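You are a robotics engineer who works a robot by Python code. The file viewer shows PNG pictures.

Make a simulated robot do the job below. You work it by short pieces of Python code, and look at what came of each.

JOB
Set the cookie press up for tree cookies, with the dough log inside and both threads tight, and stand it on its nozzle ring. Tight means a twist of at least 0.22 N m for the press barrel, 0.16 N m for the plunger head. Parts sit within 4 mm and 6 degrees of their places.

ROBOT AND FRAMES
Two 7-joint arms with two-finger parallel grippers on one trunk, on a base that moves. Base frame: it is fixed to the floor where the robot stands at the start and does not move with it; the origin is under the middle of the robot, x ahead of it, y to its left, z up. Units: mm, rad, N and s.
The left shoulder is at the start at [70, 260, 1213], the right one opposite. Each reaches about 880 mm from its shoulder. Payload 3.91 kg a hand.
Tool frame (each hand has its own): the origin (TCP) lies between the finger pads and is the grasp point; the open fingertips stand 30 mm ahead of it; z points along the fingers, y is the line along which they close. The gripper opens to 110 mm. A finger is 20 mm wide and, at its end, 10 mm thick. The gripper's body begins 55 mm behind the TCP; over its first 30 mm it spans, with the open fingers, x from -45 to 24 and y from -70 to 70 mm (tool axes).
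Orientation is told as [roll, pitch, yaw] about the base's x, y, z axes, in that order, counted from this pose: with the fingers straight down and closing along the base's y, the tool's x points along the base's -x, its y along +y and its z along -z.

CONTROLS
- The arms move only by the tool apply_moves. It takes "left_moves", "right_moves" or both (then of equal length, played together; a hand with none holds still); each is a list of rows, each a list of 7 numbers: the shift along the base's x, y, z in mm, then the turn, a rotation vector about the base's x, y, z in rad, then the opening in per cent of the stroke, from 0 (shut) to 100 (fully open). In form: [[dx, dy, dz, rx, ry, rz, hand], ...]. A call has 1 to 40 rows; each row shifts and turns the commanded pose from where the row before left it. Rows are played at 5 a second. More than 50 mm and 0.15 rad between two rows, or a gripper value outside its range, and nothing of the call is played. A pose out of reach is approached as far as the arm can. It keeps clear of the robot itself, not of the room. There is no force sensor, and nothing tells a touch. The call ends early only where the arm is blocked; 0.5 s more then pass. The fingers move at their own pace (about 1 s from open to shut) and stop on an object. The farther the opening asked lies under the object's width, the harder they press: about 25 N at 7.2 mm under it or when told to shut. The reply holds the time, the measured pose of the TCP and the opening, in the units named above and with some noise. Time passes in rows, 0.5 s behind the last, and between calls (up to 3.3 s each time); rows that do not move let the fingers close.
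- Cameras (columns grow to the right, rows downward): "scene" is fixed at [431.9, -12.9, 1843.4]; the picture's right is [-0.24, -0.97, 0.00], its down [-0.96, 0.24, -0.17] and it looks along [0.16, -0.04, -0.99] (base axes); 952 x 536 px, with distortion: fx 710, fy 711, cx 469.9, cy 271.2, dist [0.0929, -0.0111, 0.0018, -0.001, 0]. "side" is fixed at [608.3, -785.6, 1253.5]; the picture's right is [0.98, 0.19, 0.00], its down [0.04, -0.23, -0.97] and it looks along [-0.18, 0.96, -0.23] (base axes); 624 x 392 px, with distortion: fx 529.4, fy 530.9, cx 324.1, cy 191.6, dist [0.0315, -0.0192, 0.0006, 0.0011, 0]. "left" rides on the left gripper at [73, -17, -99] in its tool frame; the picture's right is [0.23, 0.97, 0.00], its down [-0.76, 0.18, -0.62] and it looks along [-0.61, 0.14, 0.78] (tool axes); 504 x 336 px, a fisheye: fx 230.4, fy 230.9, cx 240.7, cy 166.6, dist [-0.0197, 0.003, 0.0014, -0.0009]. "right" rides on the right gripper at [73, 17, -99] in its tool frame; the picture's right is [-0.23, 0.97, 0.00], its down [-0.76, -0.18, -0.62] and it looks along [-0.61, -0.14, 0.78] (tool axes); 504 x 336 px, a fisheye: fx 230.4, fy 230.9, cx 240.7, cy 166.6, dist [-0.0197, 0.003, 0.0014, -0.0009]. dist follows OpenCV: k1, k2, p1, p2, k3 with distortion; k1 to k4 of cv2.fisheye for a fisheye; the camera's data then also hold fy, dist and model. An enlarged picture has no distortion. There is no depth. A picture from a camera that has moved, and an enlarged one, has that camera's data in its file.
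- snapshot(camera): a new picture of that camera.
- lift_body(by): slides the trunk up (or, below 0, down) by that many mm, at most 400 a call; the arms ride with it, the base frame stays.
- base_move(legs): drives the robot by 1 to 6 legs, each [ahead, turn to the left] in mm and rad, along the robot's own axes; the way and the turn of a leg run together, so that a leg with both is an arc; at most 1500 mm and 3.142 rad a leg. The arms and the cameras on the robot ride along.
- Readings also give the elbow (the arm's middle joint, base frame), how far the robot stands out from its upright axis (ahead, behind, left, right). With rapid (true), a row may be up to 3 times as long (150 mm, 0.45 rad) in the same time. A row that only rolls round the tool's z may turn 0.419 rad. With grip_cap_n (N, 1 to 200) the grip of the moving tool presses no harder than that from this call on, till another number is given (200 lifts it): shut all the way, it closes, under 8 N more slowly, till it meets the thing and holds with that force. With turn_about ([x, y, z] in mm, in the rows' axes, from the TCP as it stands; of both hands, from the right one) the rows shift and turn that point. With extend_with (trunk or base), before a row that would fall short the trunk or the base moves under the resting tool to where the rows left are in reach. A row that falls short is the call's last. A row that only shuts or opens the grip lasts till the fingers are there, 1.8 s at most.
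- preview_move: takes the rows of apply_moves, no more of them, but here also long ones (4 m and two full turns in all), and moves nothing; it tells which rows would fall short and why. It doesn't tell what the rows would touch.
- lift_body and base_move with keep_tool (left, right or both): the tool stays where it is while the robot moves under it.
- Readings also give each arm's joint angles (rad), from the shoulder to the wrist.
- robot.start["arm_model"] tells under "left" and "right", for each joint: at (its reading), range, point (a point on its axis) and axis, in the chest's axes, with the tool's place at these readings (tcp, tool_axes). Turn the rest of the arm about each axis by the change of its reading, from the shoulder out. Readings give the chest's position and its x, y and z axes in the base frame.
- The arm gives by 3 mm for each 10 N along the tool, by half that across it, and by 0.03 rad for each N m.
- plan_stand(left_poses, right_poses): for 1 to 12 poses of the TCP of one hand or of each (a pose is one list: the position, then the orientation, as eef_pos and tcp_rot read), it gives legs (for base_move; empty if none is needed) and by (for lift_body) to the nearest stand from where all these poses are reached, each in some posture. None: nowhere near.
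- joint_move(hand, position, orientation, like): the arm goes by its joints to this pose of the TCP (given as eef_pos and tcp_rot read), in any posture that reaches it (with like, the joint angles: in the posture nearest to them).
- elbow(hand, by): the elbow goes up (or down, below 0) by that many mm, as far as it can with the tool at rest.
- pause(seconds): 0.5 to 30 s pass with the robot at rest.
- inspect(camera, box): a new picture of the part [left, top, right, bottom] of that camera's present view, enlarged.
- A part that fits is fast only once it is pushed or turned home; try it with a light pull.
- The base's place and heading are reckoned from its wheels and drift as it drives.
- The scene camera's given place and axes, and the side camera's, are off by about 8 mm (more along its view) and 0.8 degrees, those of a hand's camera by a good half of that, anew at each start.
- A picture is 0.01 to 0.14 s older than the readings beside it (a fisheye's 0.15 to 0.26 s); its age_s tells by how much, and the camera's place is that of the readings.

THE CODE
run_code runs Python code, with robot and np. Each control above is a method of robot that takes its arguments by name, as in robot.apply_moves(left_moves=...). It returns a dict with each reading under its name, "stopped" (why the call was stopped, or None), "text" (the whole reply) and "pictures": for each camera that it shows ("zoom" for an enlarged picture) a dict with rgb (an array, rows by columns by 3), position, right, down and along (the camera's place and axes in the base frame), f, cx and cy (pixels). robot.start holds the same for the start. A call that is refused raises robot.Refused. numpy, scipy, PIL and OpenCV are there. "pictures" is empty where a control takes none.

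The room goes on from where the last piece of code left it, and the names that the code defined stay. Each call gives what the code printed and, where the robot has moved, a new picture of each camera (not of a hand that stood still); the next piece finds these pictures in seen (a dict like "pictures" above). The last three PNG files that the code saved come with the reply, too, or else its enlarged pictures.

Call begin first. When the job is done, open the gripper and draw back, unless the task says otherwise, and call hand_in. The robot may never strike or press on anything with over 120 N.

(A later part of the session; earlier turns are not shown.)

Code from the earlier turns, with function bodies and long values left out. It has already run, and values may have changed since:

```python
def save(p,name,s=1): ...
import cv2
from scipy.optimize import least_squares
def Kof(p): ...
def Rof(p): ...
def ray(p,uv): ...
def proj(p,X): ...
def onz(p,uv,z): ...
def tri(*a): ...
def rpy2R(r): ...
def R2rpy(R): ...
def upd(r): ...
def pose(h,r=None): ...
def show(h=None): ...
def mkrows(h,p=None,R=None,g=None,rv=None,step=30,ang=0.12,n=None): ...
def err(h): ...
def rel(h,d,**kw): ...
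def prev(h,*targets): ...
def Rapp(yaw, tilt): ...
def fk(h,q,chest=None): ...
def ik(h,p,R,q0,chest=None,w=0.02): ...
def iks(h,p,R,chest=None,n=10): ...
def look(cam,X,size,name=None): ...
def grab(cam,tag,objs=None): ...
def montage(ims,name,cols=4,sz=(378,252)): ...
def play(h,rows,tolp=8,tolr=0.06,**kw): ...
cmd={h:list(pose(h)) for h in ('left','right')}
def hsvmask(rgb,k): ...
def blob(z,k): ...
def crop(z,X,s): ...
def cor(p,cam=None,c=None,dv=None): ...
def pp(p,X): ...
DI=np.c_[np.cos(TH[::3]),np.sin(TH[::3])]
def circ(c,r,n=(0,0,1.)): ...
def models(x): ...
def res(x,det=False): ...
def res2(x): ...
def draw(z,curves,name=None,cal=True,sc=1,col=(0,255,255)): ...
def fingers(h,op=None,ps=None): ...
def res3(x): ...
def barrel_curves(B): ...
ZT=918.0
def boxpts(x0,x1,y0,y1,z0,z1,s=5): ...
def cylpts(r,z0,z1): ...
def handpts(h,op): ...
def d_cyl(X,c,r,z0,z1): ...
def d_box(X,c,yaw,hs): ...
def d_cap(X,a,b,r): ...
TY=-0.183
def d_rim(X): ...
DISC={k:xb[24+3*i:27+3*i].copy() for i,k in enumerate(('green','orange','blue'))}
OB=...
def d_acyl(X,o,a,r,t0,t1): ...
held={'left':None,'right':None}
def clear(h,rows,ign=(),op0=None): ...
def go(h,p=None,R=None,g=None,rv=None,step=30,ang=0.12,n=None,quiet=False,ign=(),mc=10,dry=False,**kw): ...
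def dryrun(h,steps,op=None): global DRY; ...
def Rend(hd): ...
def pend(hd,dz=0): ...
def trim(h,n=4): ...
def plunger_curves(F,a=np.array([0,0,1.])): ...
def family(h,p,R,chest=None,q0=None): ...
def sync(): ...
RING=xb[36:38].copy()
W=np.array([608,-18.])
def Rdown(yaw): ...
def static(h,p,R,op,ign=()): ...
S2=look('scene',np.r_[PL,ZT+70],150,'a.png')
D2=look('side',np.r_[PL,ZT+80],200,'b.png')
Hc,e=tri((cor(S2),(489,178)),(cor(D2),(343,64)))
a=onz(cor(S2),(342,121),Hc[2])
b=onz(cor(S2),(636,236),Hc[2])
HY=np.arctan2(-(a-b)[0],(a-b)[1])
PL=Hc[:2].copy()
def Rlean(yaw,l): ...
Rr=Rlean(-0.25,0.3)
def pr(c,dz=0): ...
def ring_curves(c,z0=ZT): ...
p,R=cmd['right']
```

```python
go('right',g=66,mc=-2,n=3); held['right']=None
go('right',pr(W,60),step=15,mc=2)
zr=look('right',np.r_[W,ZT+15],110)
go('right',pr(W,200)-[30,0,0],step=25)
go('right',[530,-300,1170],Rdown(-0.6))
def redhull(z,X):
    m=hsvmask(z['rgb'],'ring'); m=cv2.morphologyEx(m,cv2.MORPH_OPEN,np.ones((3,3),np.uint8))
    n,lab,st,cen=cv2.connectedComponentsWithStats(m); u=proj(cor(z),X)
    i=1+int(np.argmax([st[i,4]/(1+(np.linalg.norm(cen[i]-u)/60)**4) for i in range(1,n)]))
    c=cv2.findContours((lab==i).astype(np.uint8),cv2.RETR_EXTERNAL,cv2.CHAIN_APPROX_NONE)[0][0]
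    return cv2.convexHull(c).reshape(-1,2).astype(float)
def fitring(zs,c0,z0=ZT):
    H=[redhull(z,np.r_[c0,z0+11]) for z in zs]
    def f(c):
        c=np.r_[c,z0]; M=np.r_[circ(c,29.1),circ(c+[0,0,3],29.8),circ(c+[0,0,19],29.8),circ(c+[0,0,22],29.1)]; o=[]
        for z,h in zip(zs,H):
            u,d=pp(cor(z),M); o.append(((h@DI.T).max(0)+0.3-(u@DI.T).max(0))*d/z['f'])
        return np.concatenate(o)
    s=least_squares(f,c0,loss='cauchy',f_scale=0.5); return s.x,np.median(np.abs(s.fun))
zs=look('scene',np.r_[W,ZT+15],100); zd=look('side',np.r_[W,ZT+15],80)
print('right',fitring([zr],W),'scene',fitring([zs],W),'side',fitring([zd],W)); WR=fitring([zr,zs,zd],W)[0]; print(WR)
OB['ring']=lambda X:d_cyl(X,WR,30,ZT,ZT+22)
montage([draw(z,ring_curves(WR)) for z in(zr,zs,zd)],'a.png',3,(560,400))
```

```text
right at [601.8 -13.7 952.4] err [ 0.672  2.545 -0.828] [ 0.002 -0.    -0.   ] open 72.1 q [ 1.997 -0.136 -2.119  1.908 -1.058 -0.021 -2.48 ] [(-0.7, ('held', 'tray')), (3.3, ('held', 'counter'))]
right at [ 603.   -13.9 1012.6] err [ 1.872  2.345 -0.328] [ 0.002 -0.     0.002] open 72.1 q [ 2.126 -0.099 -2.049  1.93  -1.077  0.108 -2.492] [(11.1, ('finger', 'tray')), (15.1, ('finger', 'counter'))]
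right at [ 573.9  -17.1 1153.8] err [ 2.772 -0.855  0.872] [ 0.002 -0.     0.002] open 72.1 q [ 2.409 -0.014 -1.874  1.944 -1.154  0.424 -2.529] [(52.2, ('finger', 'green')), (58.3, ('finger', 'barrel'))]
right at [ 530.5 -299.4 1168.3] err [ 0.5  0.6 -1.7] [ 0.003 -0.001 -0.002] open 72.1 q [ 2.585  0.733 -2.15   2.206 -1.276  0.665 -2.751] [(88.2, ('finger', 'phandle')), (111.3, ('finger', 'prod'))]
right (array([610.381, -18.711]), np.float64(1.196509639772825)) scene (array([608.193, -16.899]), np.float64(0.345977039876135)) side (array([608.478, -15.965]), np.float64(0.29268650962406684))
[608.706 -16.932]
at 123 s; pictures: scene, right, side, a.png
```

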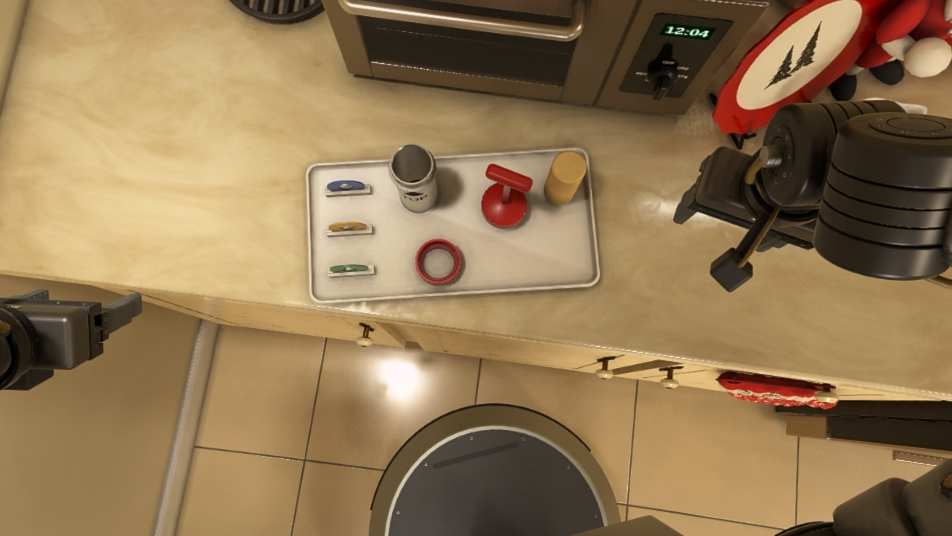

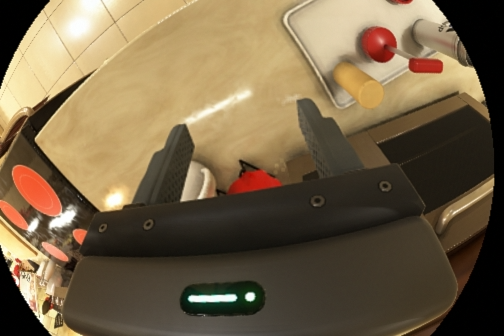

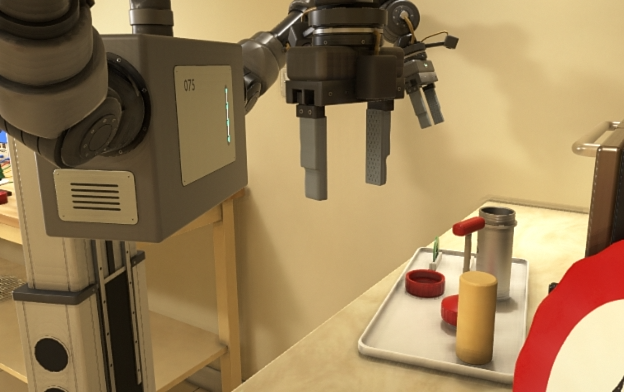

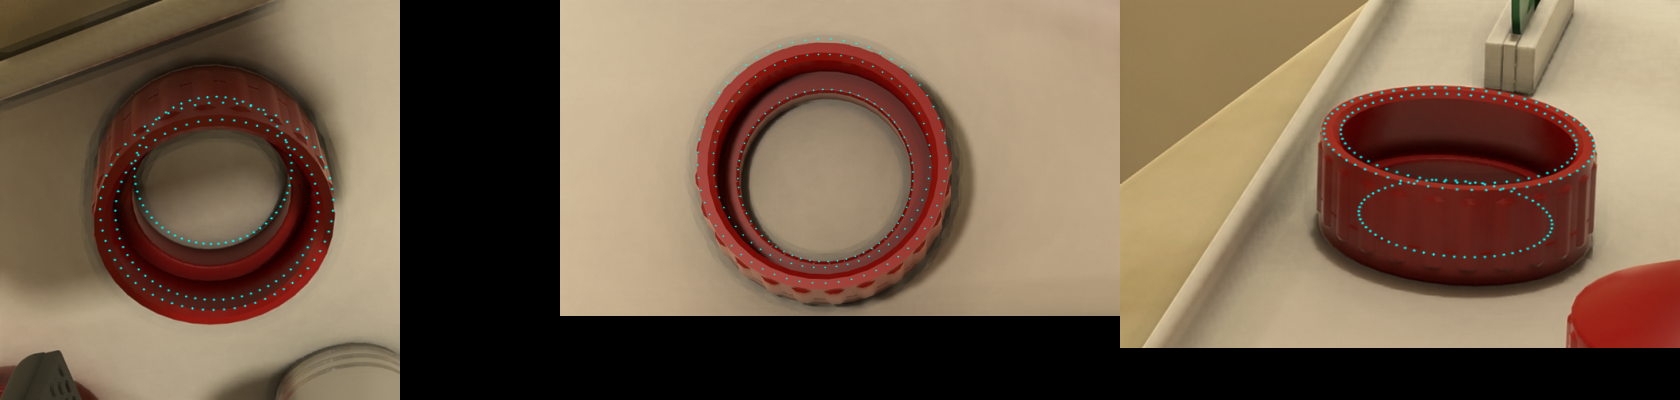

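```python
WR=np.array([608.4,-16.9]); G=DISC['green']
Rp=Rapp(TY,np.pi/4); cD=np.array([0.5,0,26.0]); pD=G-Rp@cD
hd=1.9; Rq=Rapp(hd,3*np.pi/4)
def pq(z): return np.r_[WR,z]-Rq@cD
dryrun('left',[dict(p=pD-Rp[:,2]*40+[0,0,80],R=Rp),dict(p=pD-Rp[:,2]*40),dict(p=pD,ign=('green',)),dict(p=pD+[0,0,50],ign=('green',)),dict(p=[590,90,1100],R=Rapp(TY,np.pi/2)),dict(p=[580,70,1100],R=Rapp(hd,np.pi/2)),dict(p=pq(1030),R=Rq),dict(p=pq(952),ign=('green',))],op=58)
```

```text
dry [(80.5, ('finger', 'green')), (103.6, ('finger', 'barrel')), (112.7, ('finger', 'rim')), (113.6, ('finger', 'orange'))]
dry [(20.0, ('finger', 'green')), (32.8, ('finger', 'rim')), (41.6, ('finger', 'greenH')), (42.7, ('finger', 'tray'))]
dry [(3.5, ('finger', 'greenH')), (8.8, ('finger', 'rim')), (14.5, ('finger', 'tray')), (18.5, ('finger', 'counter'))]
dry [(11.8, ('finger', 'greenH')), (14.9, ('finger', 'rim')), (22.8, ('finger', 'tray')), (26.8, ('finger', 'counter'))]
dry [(22.3, ('finger', 'green')), (57.8, ('finger', 'orange')), (59.1, ('finger', 'greenH')), (60.7, ('finger', 'rim'))]
dry [(87.9, ('finger', 'barrel')), (103.0, ('finger', 'green')), (114.9, ('finger', 'orange')), (118.6, ('body', 'barrel'))]
dry [(30.4, ('finger', 'barrel')), (71.8, ('body', 'barrel')), (79.9, ('finger', 'phandle')), (80.4, ('finger', 'green'))]
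dry [(2.5, ('finger', 'ring')), (14.6, ('finger', 'rim')), (24.5, ('finger', 'tray')), (28.5, ('finger', 'counter'))]
left hand would fall short: row 1, 2 (row 1: joint 3, 4 at its end (1 is at the shoulder); short by 48.0 mm and 0.122 rad; another posture of the arm reaches the last pose; with extend_with the robot looks for a place from which the rows are in reach)
at 123 s; pictures: scene, side
```

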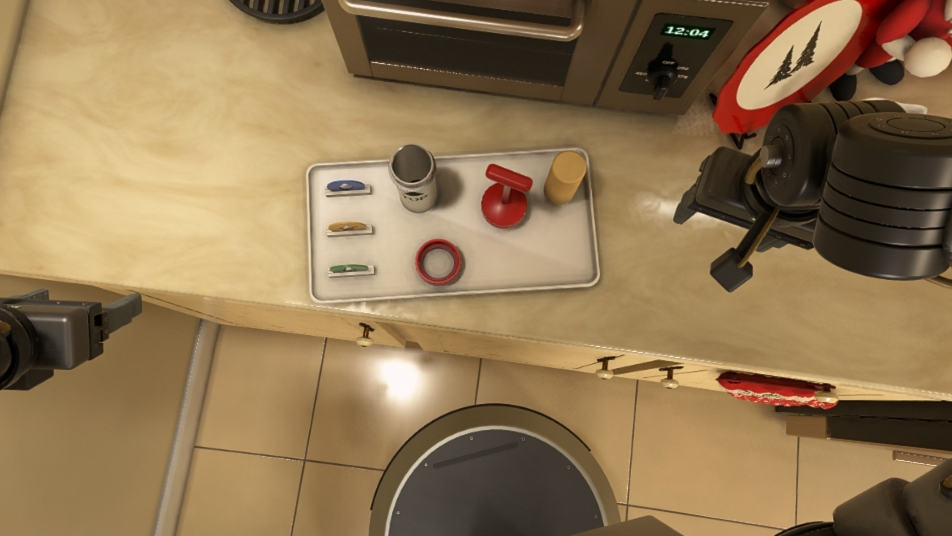

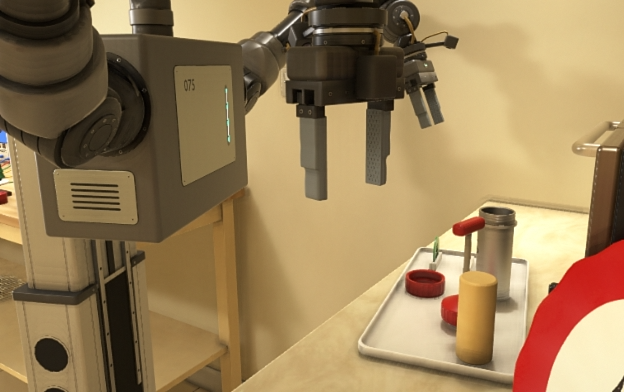

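```python
steps=[dict(p=[615,110,1120],R=Rapp(TY,1.2)),dict(p=pD+[5,0,55],R=Rp),dict(p=pD,ign=('green',)),dict(p=pD+[0,0,50],ign=('green',)),dict(p=[590,90,1100],R=Rapp(TY,np.pi/2)),dict(p=[580,70,1100],R=Rapp(hd,np.pi/2)),dict(p=pq(1030),R=Rq),dict(p=pq(952),ign=('green',))]
dryrun('left',steps,op=58)
```

```text
dry [(98.3, ('finger', 'barrel')), (121.8, ('finger', 'green')), (136.6, ('finger', 'orange')), (158.6, ('body', 'barrel'))]
dry [(20.8, ('finger', 'green')), (52.6, ('finger', 'orange')), (58.5, ('finger', 'greenH')), (59.8, ('finger', 'rim'))]
dry [(3.5, ('finger', 'greenH')), (8.8, ('finger', 'rim')), (14.5, ('finger', 'tray')), (18.5, ('finger', 'counter'))]
dry [(11.8, ('finger', 'greenH')), (14.9, ('finger', 'rim')), (22.8, ('finger', 'tray')), (26.8, ('finger', 'counter'))]
dry [(22.3, ('finger', 'green')), (57.8, ('finger', 'orange')), (59.1, ('finger', 'greenH')), (60.7, ('finger', 'rim'))]
dry [(87.9, ('finger', 'barrel')), (103.0, ('finger', 'green')), (114.9, ('finger', 'orange')), (118.6, ('body', 'barrel'))]
dry [(30.4, ('finger', 'barrel')), (71.8, ('body', 'barrel')), (79.9, ('finger', 'phandle')), (80.4, ('finger', 'green'))]
dry [(2.5, ('finger', 'ring')), (14.6, ('finger', 'rim')), (24.5, ('finger', 'tray')), (28.5, ('finger', 'counter'))]
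every row is in reach
at 123 s; pictures: scene, side
```

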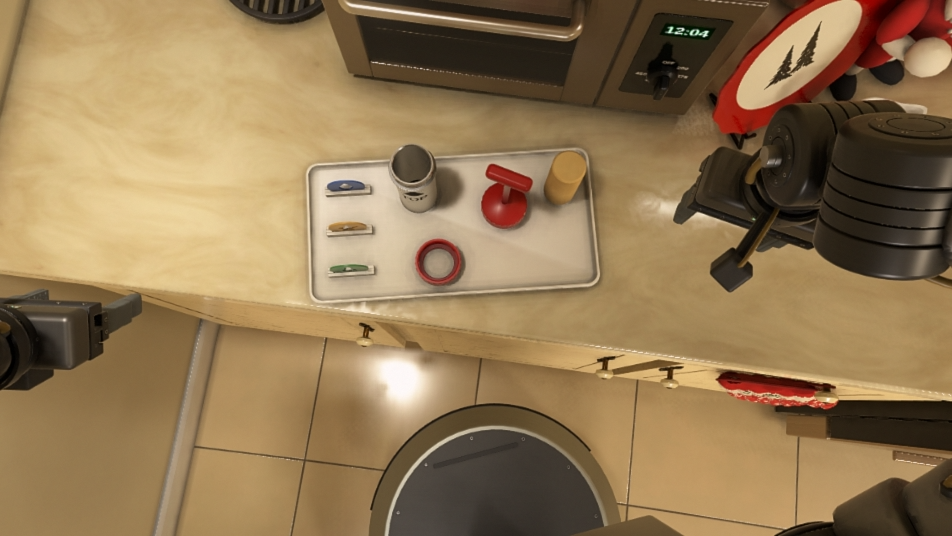

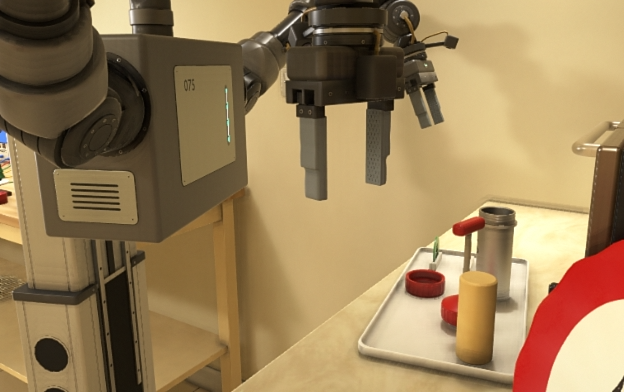

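```python
go('left',[615,110,1120],Rapp(TY,1.2),g=55)
go('left',pD+[3,0,50],Rp,step=20)
trim('left')
go('left',pD+[0,0,8],Rp,step=10,mc=3)
trim('left')
nD=np.array([np.cos(TY),np.sin(TY),0])
def disc_curves(c,n): return [circ(c,24.3,n)[::2]]
draw(look('left',G,120),disc_curves(G,nD)+fingers('left',ps=cmd['left']),'a.png',sc=1.5)
draw(look('side',G+[0,0,5],70),disc_curves(G,nD)+fingers('left',ps=cmd['left']),'b.png',sc=1.5)
```

```text
left at [ 615.   107.5 1120.7] err [ 0.  -2.5  0.7] [-0.004 -0.003  0.002] open 60.9 q [ 2.347  0.29  -2.021  2.142 -1.023  0.143  0.073] [(93.8, ('finger', 'barrel')), (121.8, ('finger', 'green'))]
left at [ 609.5   99.  1011.1] err [-0.317 -1.134  0.359] [-0.008 -0.002  0.   ] open 60.9 q [ 2.114  0.019 -2.227  2.407 -1.161 -0.735  0.599] [(16.5, ('finger', 'green')), (51.3, ('finger', 'orange'))]
trim [-0.092 -1.109  0.234 -0.007 -0.001  0.002] sd [0.083 0.083 0.327 0.    0.    0.   ]
left at [605.8 100.7 967.9] err [-1.017  0.566 -0.841] [ 0.003 -0.001 -0.006] open 60.9 q [ 2.007 -0.058 -2.323  2.377 -1.176 -0.855  0.665] [(5.9, ('finger', 'green')), (11.6, ('finger', 'greenH'))]
trim [-0.467  0.416  1.209  0.004 -0.001 -0.006] sd [0.304 0.75  0.934 0.    0.    0.001]
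at 131 s; pictures: scene, left, side, a.png, b.png
```

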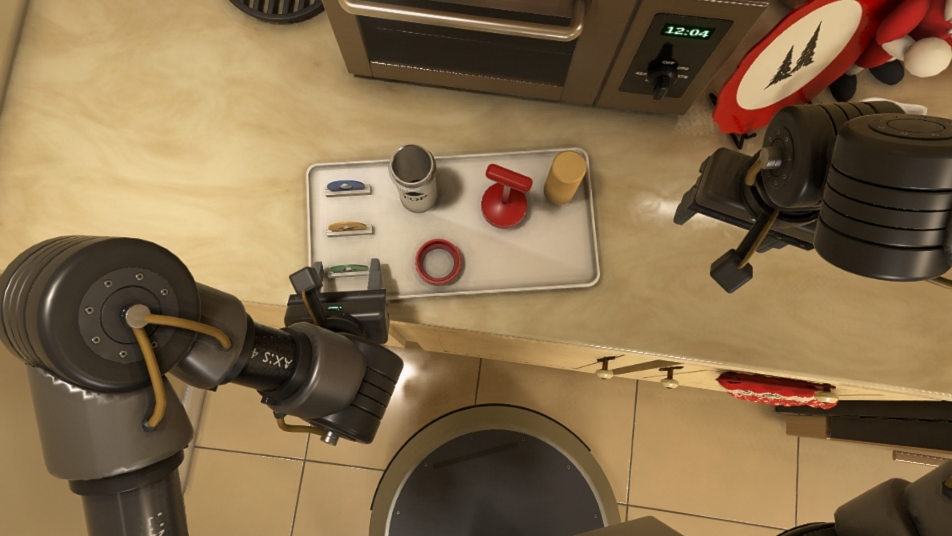

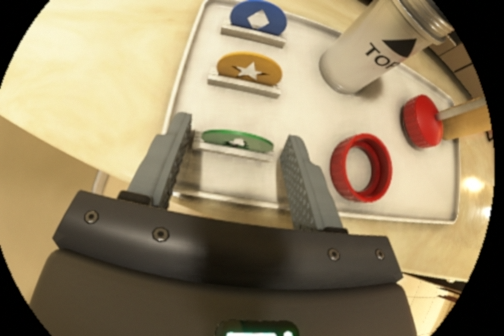

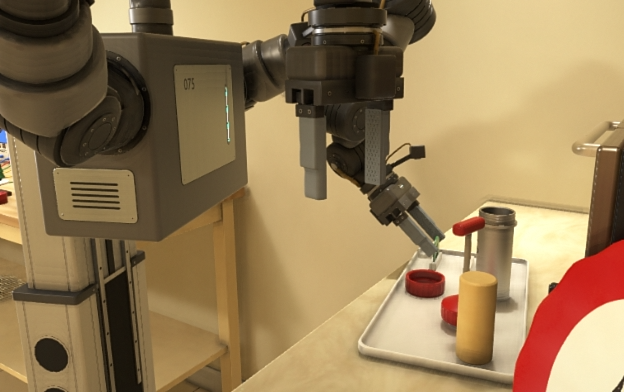

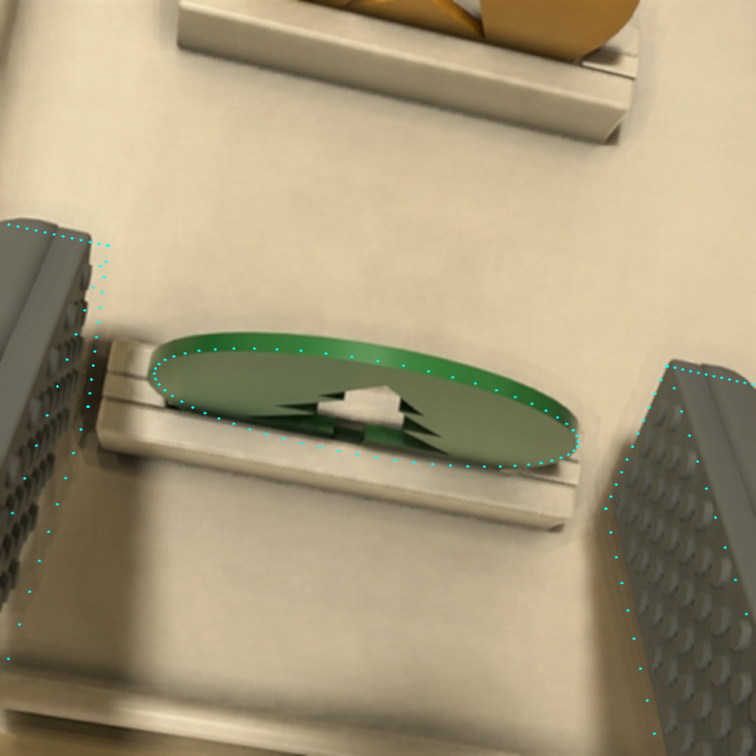

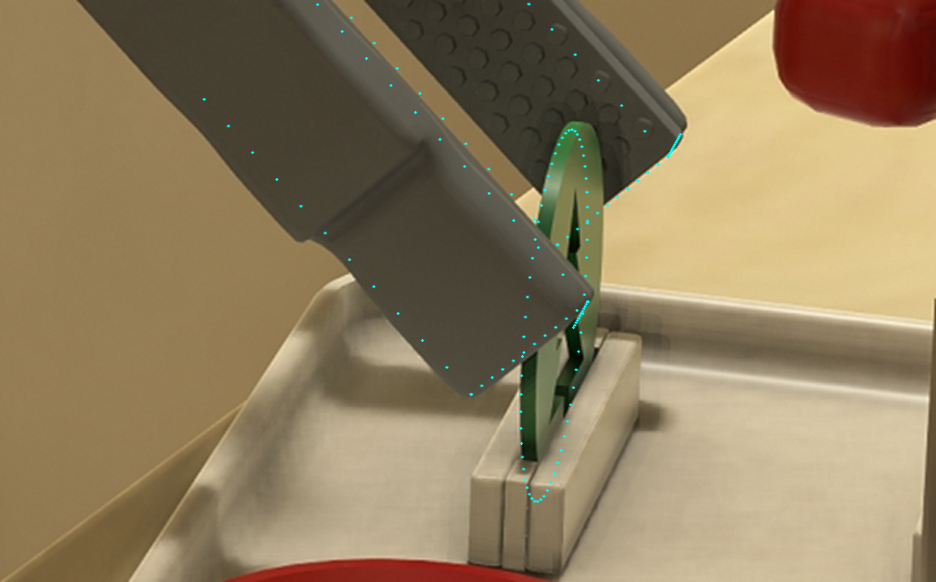

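```python
pD2=pD+nD*1.2+[0,-0.5,0.3]
go('left',pD2,Rp,step=4,mc=1,ign=('green',))
go('left',g=0,mc=1,ign=('green',),grip_cap_n=10); go('left',g=0,mc=1,ign=('green',))
draw(look('side',G+[0,0,5],70),disc_curves(G+nD,nD)+fingers('left',ps=cmd['left']),'b.png',sc=1.2)
OB.pop('green')
go('left',pD2+[0,0,20],step=4,mc=1)
go('left',pD2+[0,0,45],step=10,mc=1)
p,R=cmd['left']; c=p+R@cD
draw(look('left',c,130),disc_curves(c,nD),'a.png',sc=1.5)
draw(look('side',c,70),disc_curves(c,nD)+fingers('left',ps=cmd['left']),'c.png',sc=1.2)
```

```text
left at [606.7  99.  959.1] err [-1.297 -0.415 -1.941] [ 0.004 -0.     0.002] open 60.9 q [ 1.984 -0.075 -2.335  2.36  -1.185 -0.866  0.684] [(3.9, ('finger', 'greenH')), (8.1, ('finger', 'rim'))]
left at [608.   99.7 959.6] err [ 0.003  0.285 -1.441] [-0.003  0.002 -0.   ] open 48.1 q [ 1.981 -0.063 -2.332  2.358 -1.18  -0.867  0.67 ] [(3.9, ('finger', 'greenH')), (8.1, ('finger', 'rim'))]
left at [608.   99.3 959.6] err [ 0.003 -0.115 -1.441] [-0.001  0.002  0.001] open 48.1 q [ 1.981 -0.065 -2.332  2.358 -1.18  -0.867  0.67 ] [(3.8, ('finger', 'greenH')), (13.9, ('finger', 'rim'))]
left at [608.3  99.9 979.3] err [ 0.303  0.485 -1.741] [-0.001  0.002 -0.   ] open 48.1 q [ 2.033 -0.044 -2.297  2.382 -1.176 -0.82   0.658] [(7.8, ('finger', 'greenH')), (15.7, ('finger', 'rim'))]
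left at [ 608.9  100.3 1004.6] err [ 0.903  0.885 -1.441] [-0.001  0.002 -0.   ] open 48.1 q [ 2.1   -0.007 -2.246  2.407 -1.168 -0.752  0.627] [(32.1, ('finger', 'greenH')), (35.6, ('finger', 'rim'))]
at 136 s; pictures: scene, left, side, b.png, a.png, c.png
```

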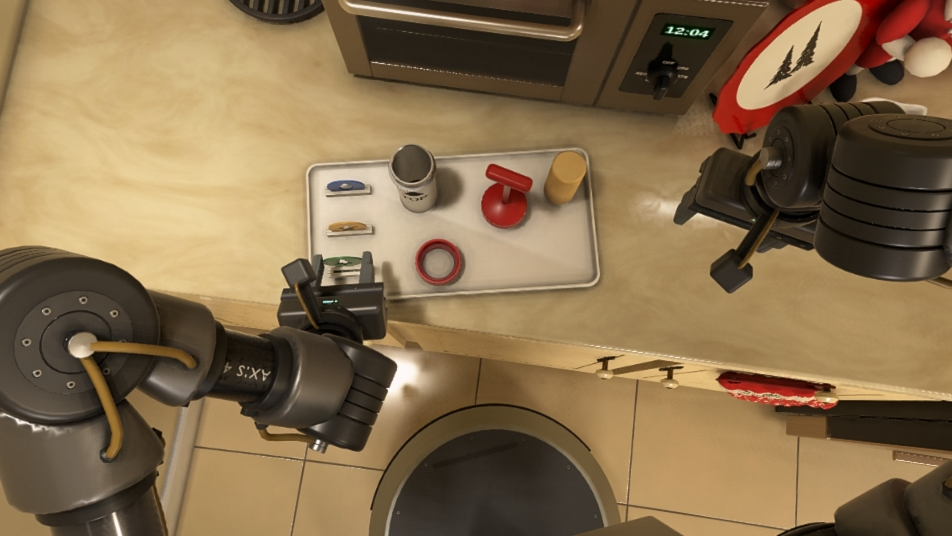

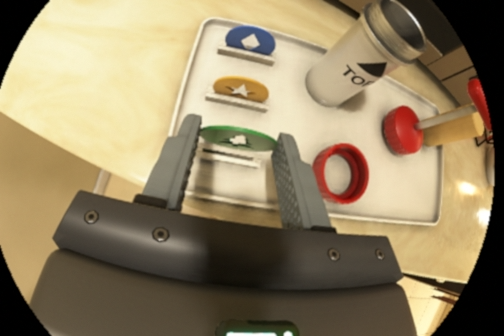

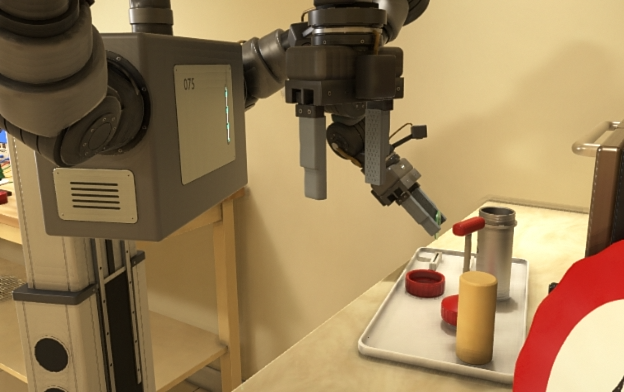

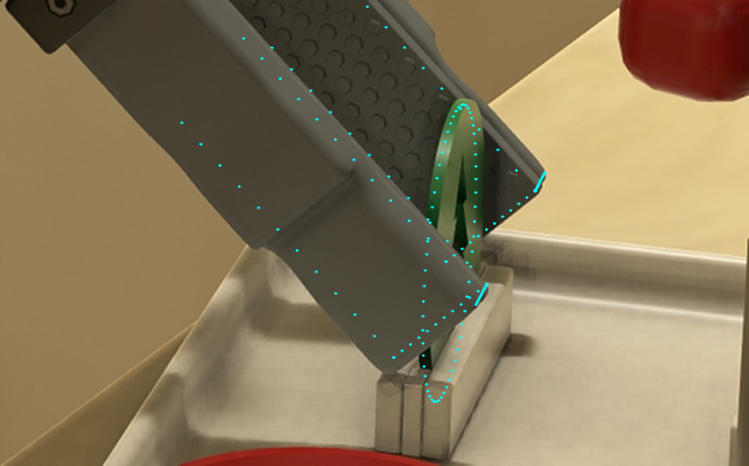

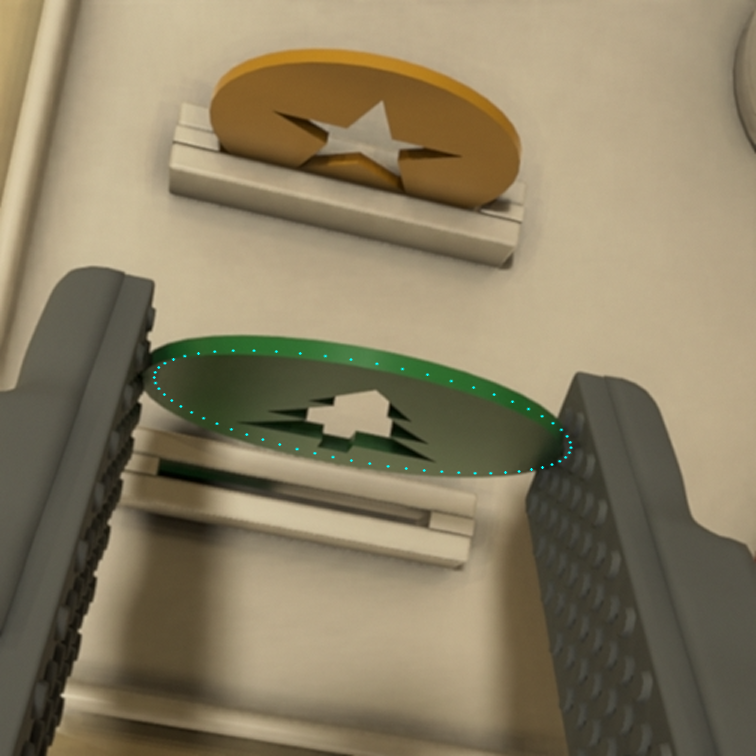

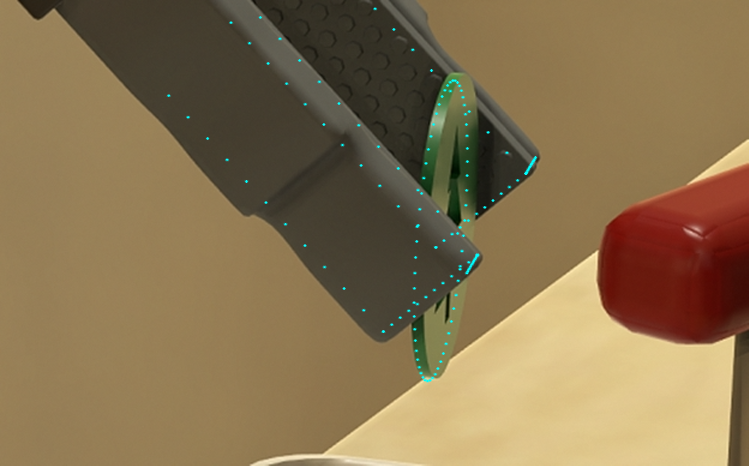

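```python
nT=Rp.T@nD; held['left']=circ(cD,24.5,nT)[::3]
go('left',[590,90,1100],Rapp(TY,np.pi/2),step=20,ang=0.09)
go('left',[580,70,1100],Rapp(hd,np.pi/2),step=20,ang=0.12)
go('left',pq(1030),Rq,step=20,ang=0.09)
go('left',pq(975),step=15)
trim('left')
go('left',pq(962),Rq,step=6)
p,R=cmd['left']; c=p+R@cD
zl=look('left',c-[0,0,10],140); zs=look('scene',c,100); zd=look('side',c-[0,0,12],70)
cv=disc_curves(c,R@nT)+ring_curves(WR)[1:2]
draw(zl,cv,'a.png',sc=1.5); draw(zs,cv,'b.png'); draw(zd,cv,'c.png',sc=1.5)
```

```text
left at [ 590.1   90.9 1100.1] err [0.1 0.9 0.1] [0.003 0.004 0.003] open 48.1 q [ 2.262  0.202 -2.012  1.934 -1.061  0.536 -0.033] [(39.0, ('held', 'greenH')), (50.0, ('held', 'tray'))]
left at [ 578.3   70.8 1099.2] err [-1.7  0.8 -0.8] [-0.002 -0.001  0.002] open 48.1 q [ 2.157  0.197 -1.826  1.934 -1.234  0.489  2.079] [(92.5, ('finger', 'barrel')), (103.7, ('held', 'barrel'))]
left at [ 600.7    1.9 1048. ] err [-1.871  1.737 -0.738] [-0.002  0.001  0.002] open 48.1 q [ 1.747  0.496 -1.703  2.157 -0.719 -0.215  1.948] [(35.1, ('finger', 'barrel')), (46.1, ('held', 'barrel'))]
left at [600.2   0.6 991.3] err [-2.371  0.437 -2.438] [-0.002  0.002  0.001] open 48.1 q [ 1.621  0.49  -1.761  2.129 -0.649 -0.307  1.82 ] [(25.5, ('finger', 'ring')), (35.0, ('held', 'ring'))]
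trim [-1.421  0.012 -1.238 -0.001  0.004  0.001] sd [0.377 0.311 0.534 0.001 0.    0.001]
left at [602.5   0.3 980.3] err [-0.071  0.137 -0.438] [-0.     0.002  0.001] open 48.1 q [ 1.593  0.49  -1.766  2.108 -0.635 -0.312  1.785] [(12.5, ('finger', 'ring')), (22.0, ('held', 'ring'))]
at 148 s; pictures: scene, left, side, a.png, b.png, c.png
```

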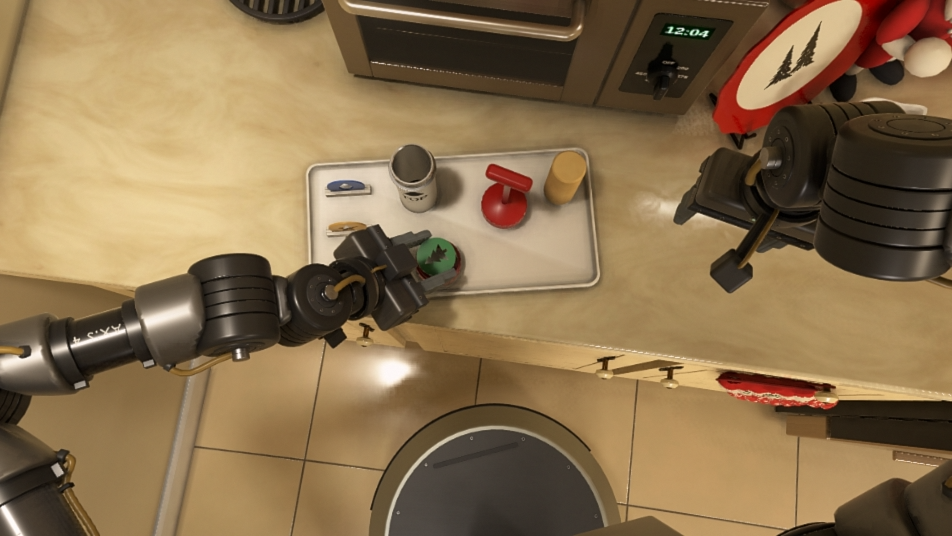

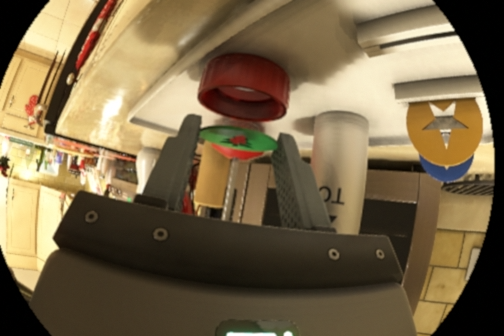

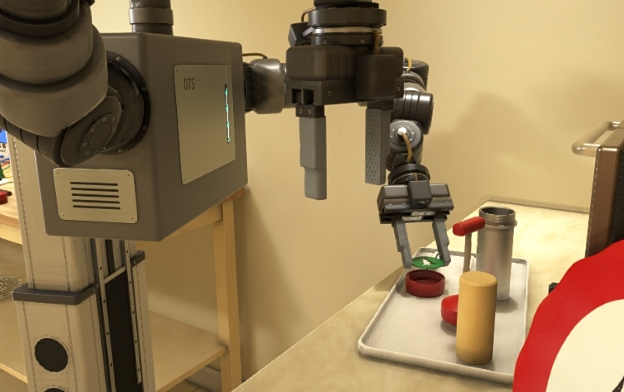

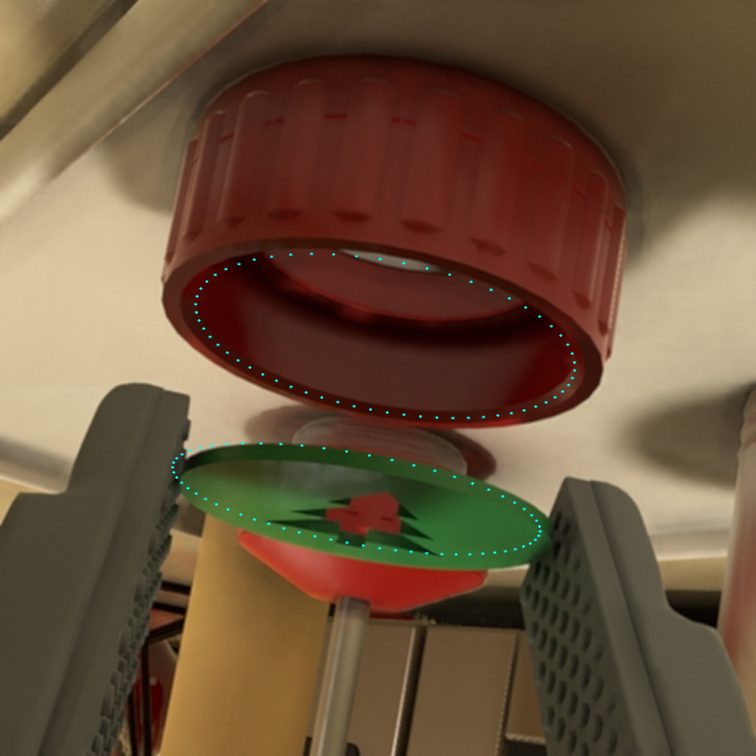

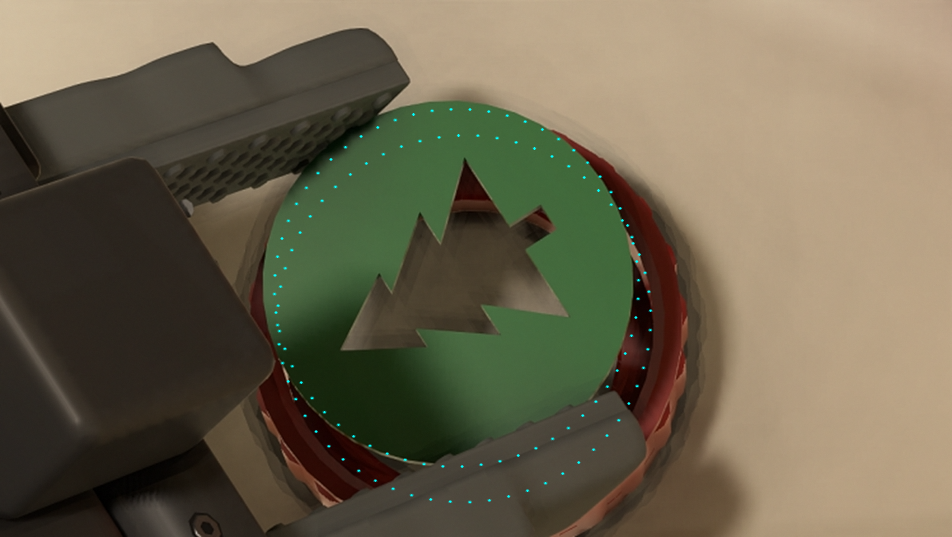

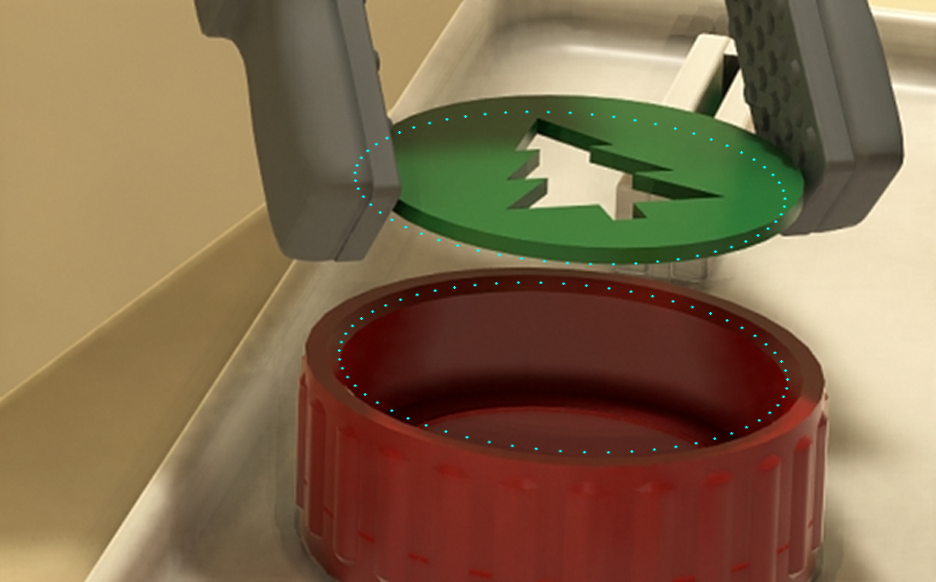

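```python
go('left',pq(951)+[-1.3,-1.0,0],step=4,mc=0.5)
c=np.r_[WR+[0.2,0],951.5]
zl=look('left',c-[0,0,10],140); zs=look('scene',c,100); zd=look('side',c-[0,0,12],70)
cv=disc_curves(c,[0,0,1.])+ring_curves(WR+[0.2,0])[:2]
draw(zl,cv,'a.png',sc=1.5); draw(zs,cv,'b.png'); draw(zd,cv,'c.png',sc=1.5)
```

```text
left at [602.8  -2.1 969. ] err [ 1.529 -1.263 -0.738] [-0.001 -0.005  0.005] open 48.1 q [ 1.564  0.485 -1.772  2.103 -0.62  -0.34   1.756] [(1.5, ('finger', 'ring')), (11.0, ('held', 'ring'))]
at 149 s; pictures: scene, left, side, a.png, b.png, c.png
```

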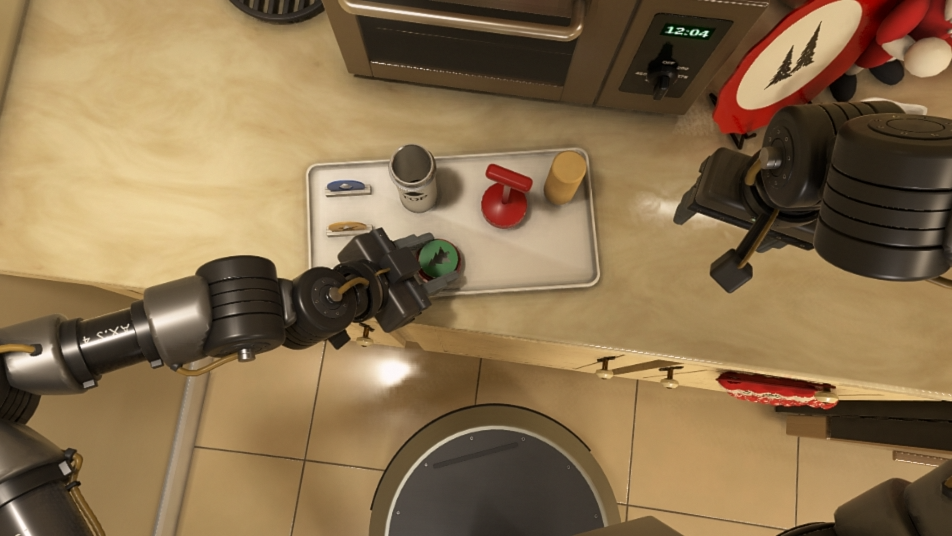

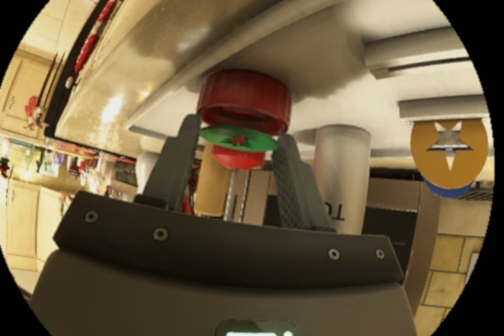

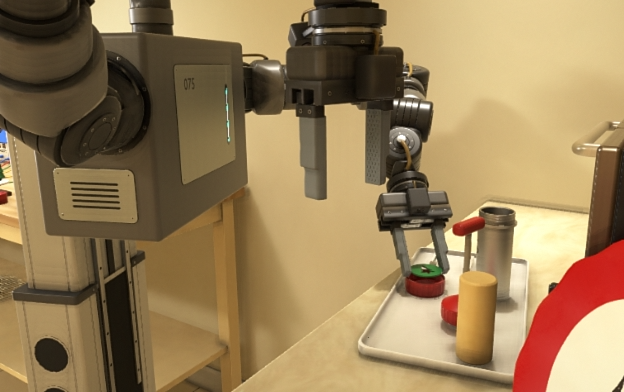

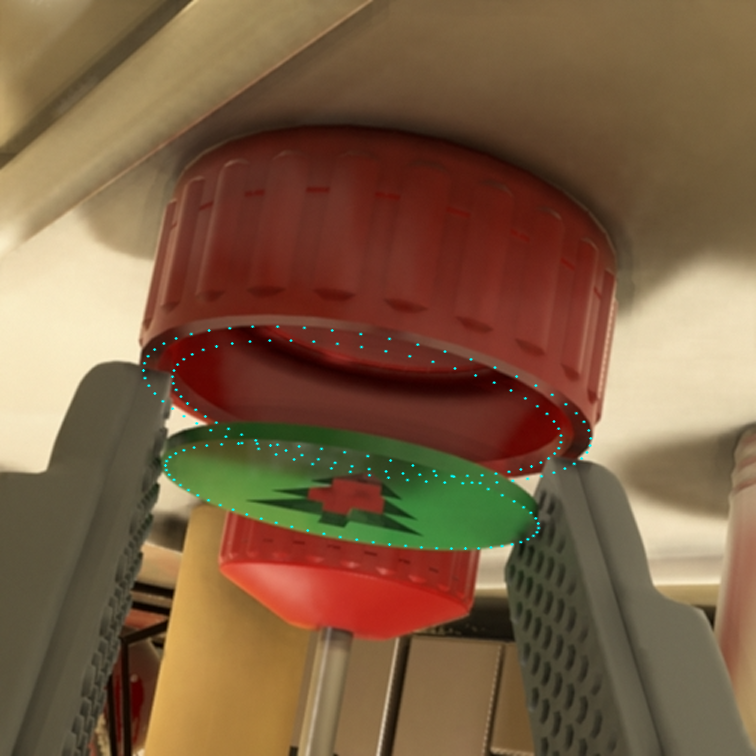

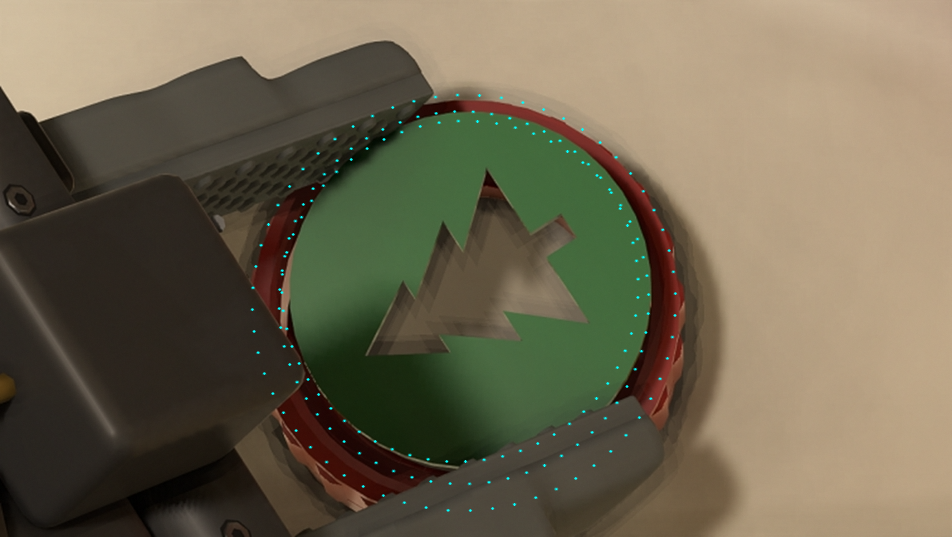

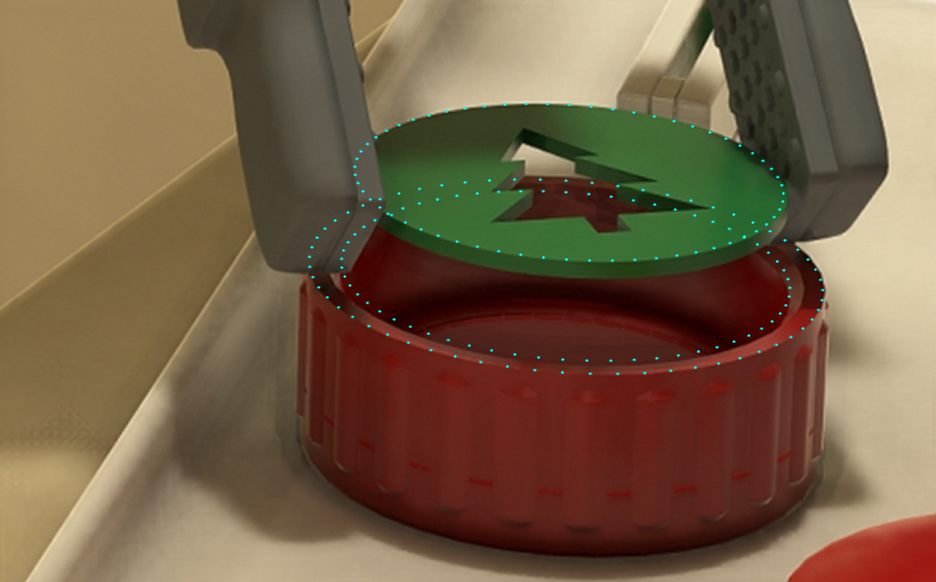

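```python
def hull_of(z,k,X):
    m=hsvmask(z['rgb'],k); m=cv2.morphologyEx(m,cv2.MORPH_OPEN,np.ones((3,3),np.uint8))
    n,lab,st,cen=cv2.connectedComponentsWithStats(m); u=proj(cor(z),X)
    i=1+int(np.argmax([st[i,4]/(1+(np.linalg.norm(cen[i]-u)/60)**4) for i in range(1,n)]))
    c=cv2.findContours((lab==i).astype(np.uint8),cv2.RETR_EXTERNAL,cv2.CHAIN_APPROX_NONE)[0][0]
    return cv2.convexHull(c).reshape(-1,2).astype(float)
def fitdisc(zs,c0):
    H=[hull_of(z,'green',c0) for z in zs]
    def f(c):
        M=np.r_[circ(c+[0,0,1],24.4),circ(c-[0,0,1],24.4)]; o=[]
        for z,h in zip(zs,H):
            u,d=pp(cor(z),M); o.append(((h@DI.T).max(0)+0.3-(u@DI.T).max(0))*d/z['f'])
        return np.concatenate(o)
    s=least_squares(f,c0,loss='cauchy',f_scale=0.3); return s.x,np.median(np.abs(s.fun))
for it in range(3):
    zs=look('scene',c,100); zd=look('side',c-[0,0,12],70)
    d,e=fitdisc([zs,zd],c); o=d[:2]-np.array([608.5,-16.9]); print(d,e,o)
    if np.linalg.norm(o)<0.6: break
    rel('left',np.r_[-o,0],mc=0.5)
draw(zs,cv,'b.png')
```

```text
[608.348 -18.093 950.684] 0.2925215809598432 [-0.152 -1.193]
left at [601.7  -0.4 969.1] err [ 0.278 -0.755 -0.638] [-0.001 -0.005  0.005] open 48.1 q [ 1.562  0.489 -1.772  2.107 -0.62  -0.342  1.754] [(1.5, ('finger', 'ring')), (11.0, ('held', 'ring'))]
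[607.83  -17.234 950.984] 0.3205001213488604 [-0.67  -0.334]
left at [601.4   2.6 969.2] err [-0.693  1.91  -0.538] [-0.002 -0.004  0.004] open 48.1 q [ 1.564  0.494 -1.772  2.107 -0.62  -0.337  1.752] [(1.5, ('finger', 'ring')), (11.0, ('held', 'ring'))]
[608.49  -15.378 951.298] 0.2824427898711602 [-0.01   1.522]
left at [602.2  -0.6 969.5] err [ 0.098  0.232 -0.238] [-0.001 -0.005  0.006] open 48.1 q [ 1.564  0.489 -1.77   2.105 -0.621 -0.34   1.756] [(1.5, ('finger', 'ring')), (11.0, ('held', 'ring'))]
at 151 s; pictures: scene, side, b.png
```

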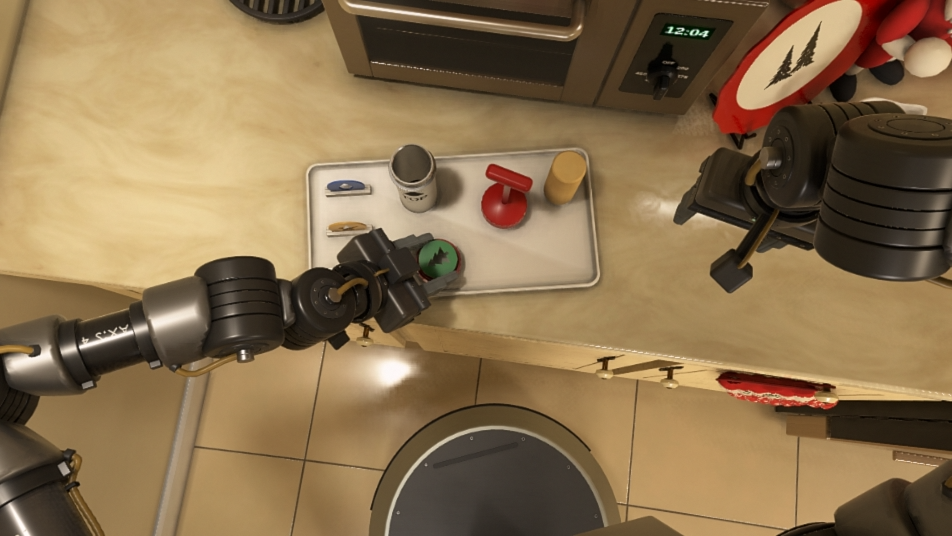

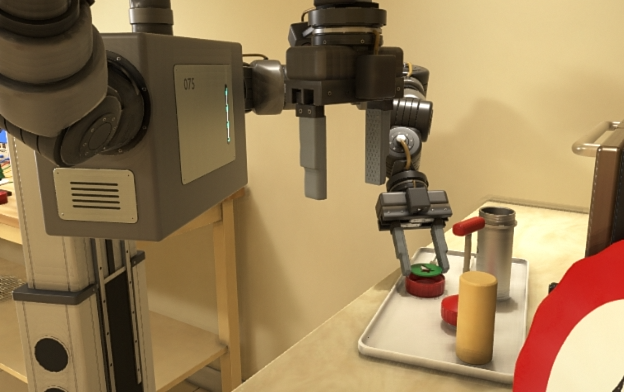

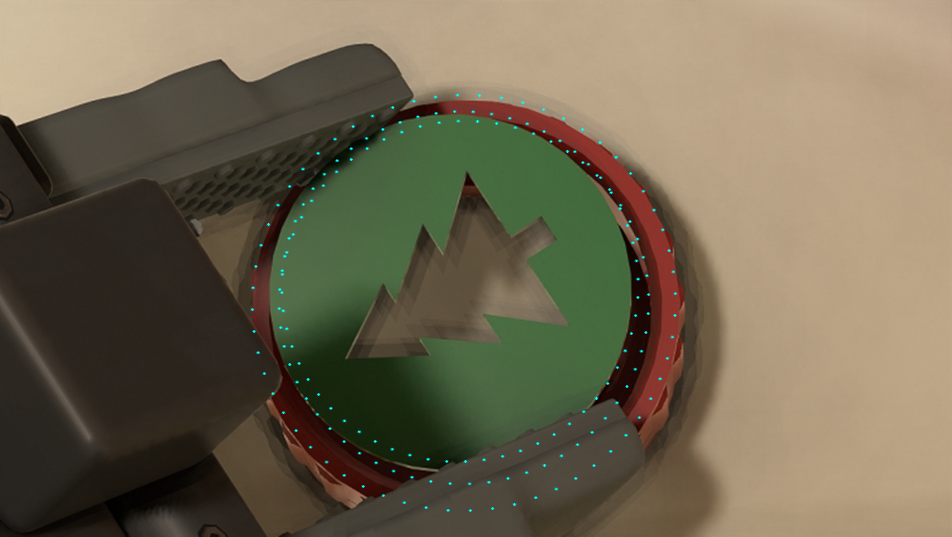

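```python
for it in range(5):
    zs=look('scene',c,100); zd=look('side',c-[0,0,12],70)
    d,e=fitdisc([zs,zd],c); o=d[:2]-np.array([608.4,-16.9]); print(d,e,o)
    if np.linalg.norm(o)<0.75: break
    rel('left',np.r_[-o*0.6,0],mc=0.5)
if np.linalg.norm(o)<0.75:
    go('left',g=54,mc=0.5); held['left']=None
    upd(robot.pause(seconds=0.5))
    rel('left',[-8,20,50],step=15,mc=0.5)
    look('scene',np.r_[WR,930],100,'a.png'); look('side',np.r_[WR,930],70,'b.png')
```

```text
[608.065 -17.34  951.532] 0.31663903313358577 [-0.335 -0.44 ]
left at [602.4  -0.8 969.3] err [ 0.298  0.032 -0.438] [-0.001 -0.005  0.006] open 59.1 q [ 1.562  0.487 -1.77   2.105 -0.621 -0.34   1.756] [(1.5, ('finger', 'ring')), (11.0, ('held', 'ring'))]
left at [ 595.3   19.5 1019.8] err [1.198 0.332 0.062] [-0.001 -0.005  0.005] open 59.1 q [ 1.696  0.545 -1.74   2.19  -0.681 -0.262  1.878] [(7.7, ('finger', 'ring')), (19.7, ('finger', 'rim'))]
at 153 s; pictures: scene, left, side, a.png, b.png
```

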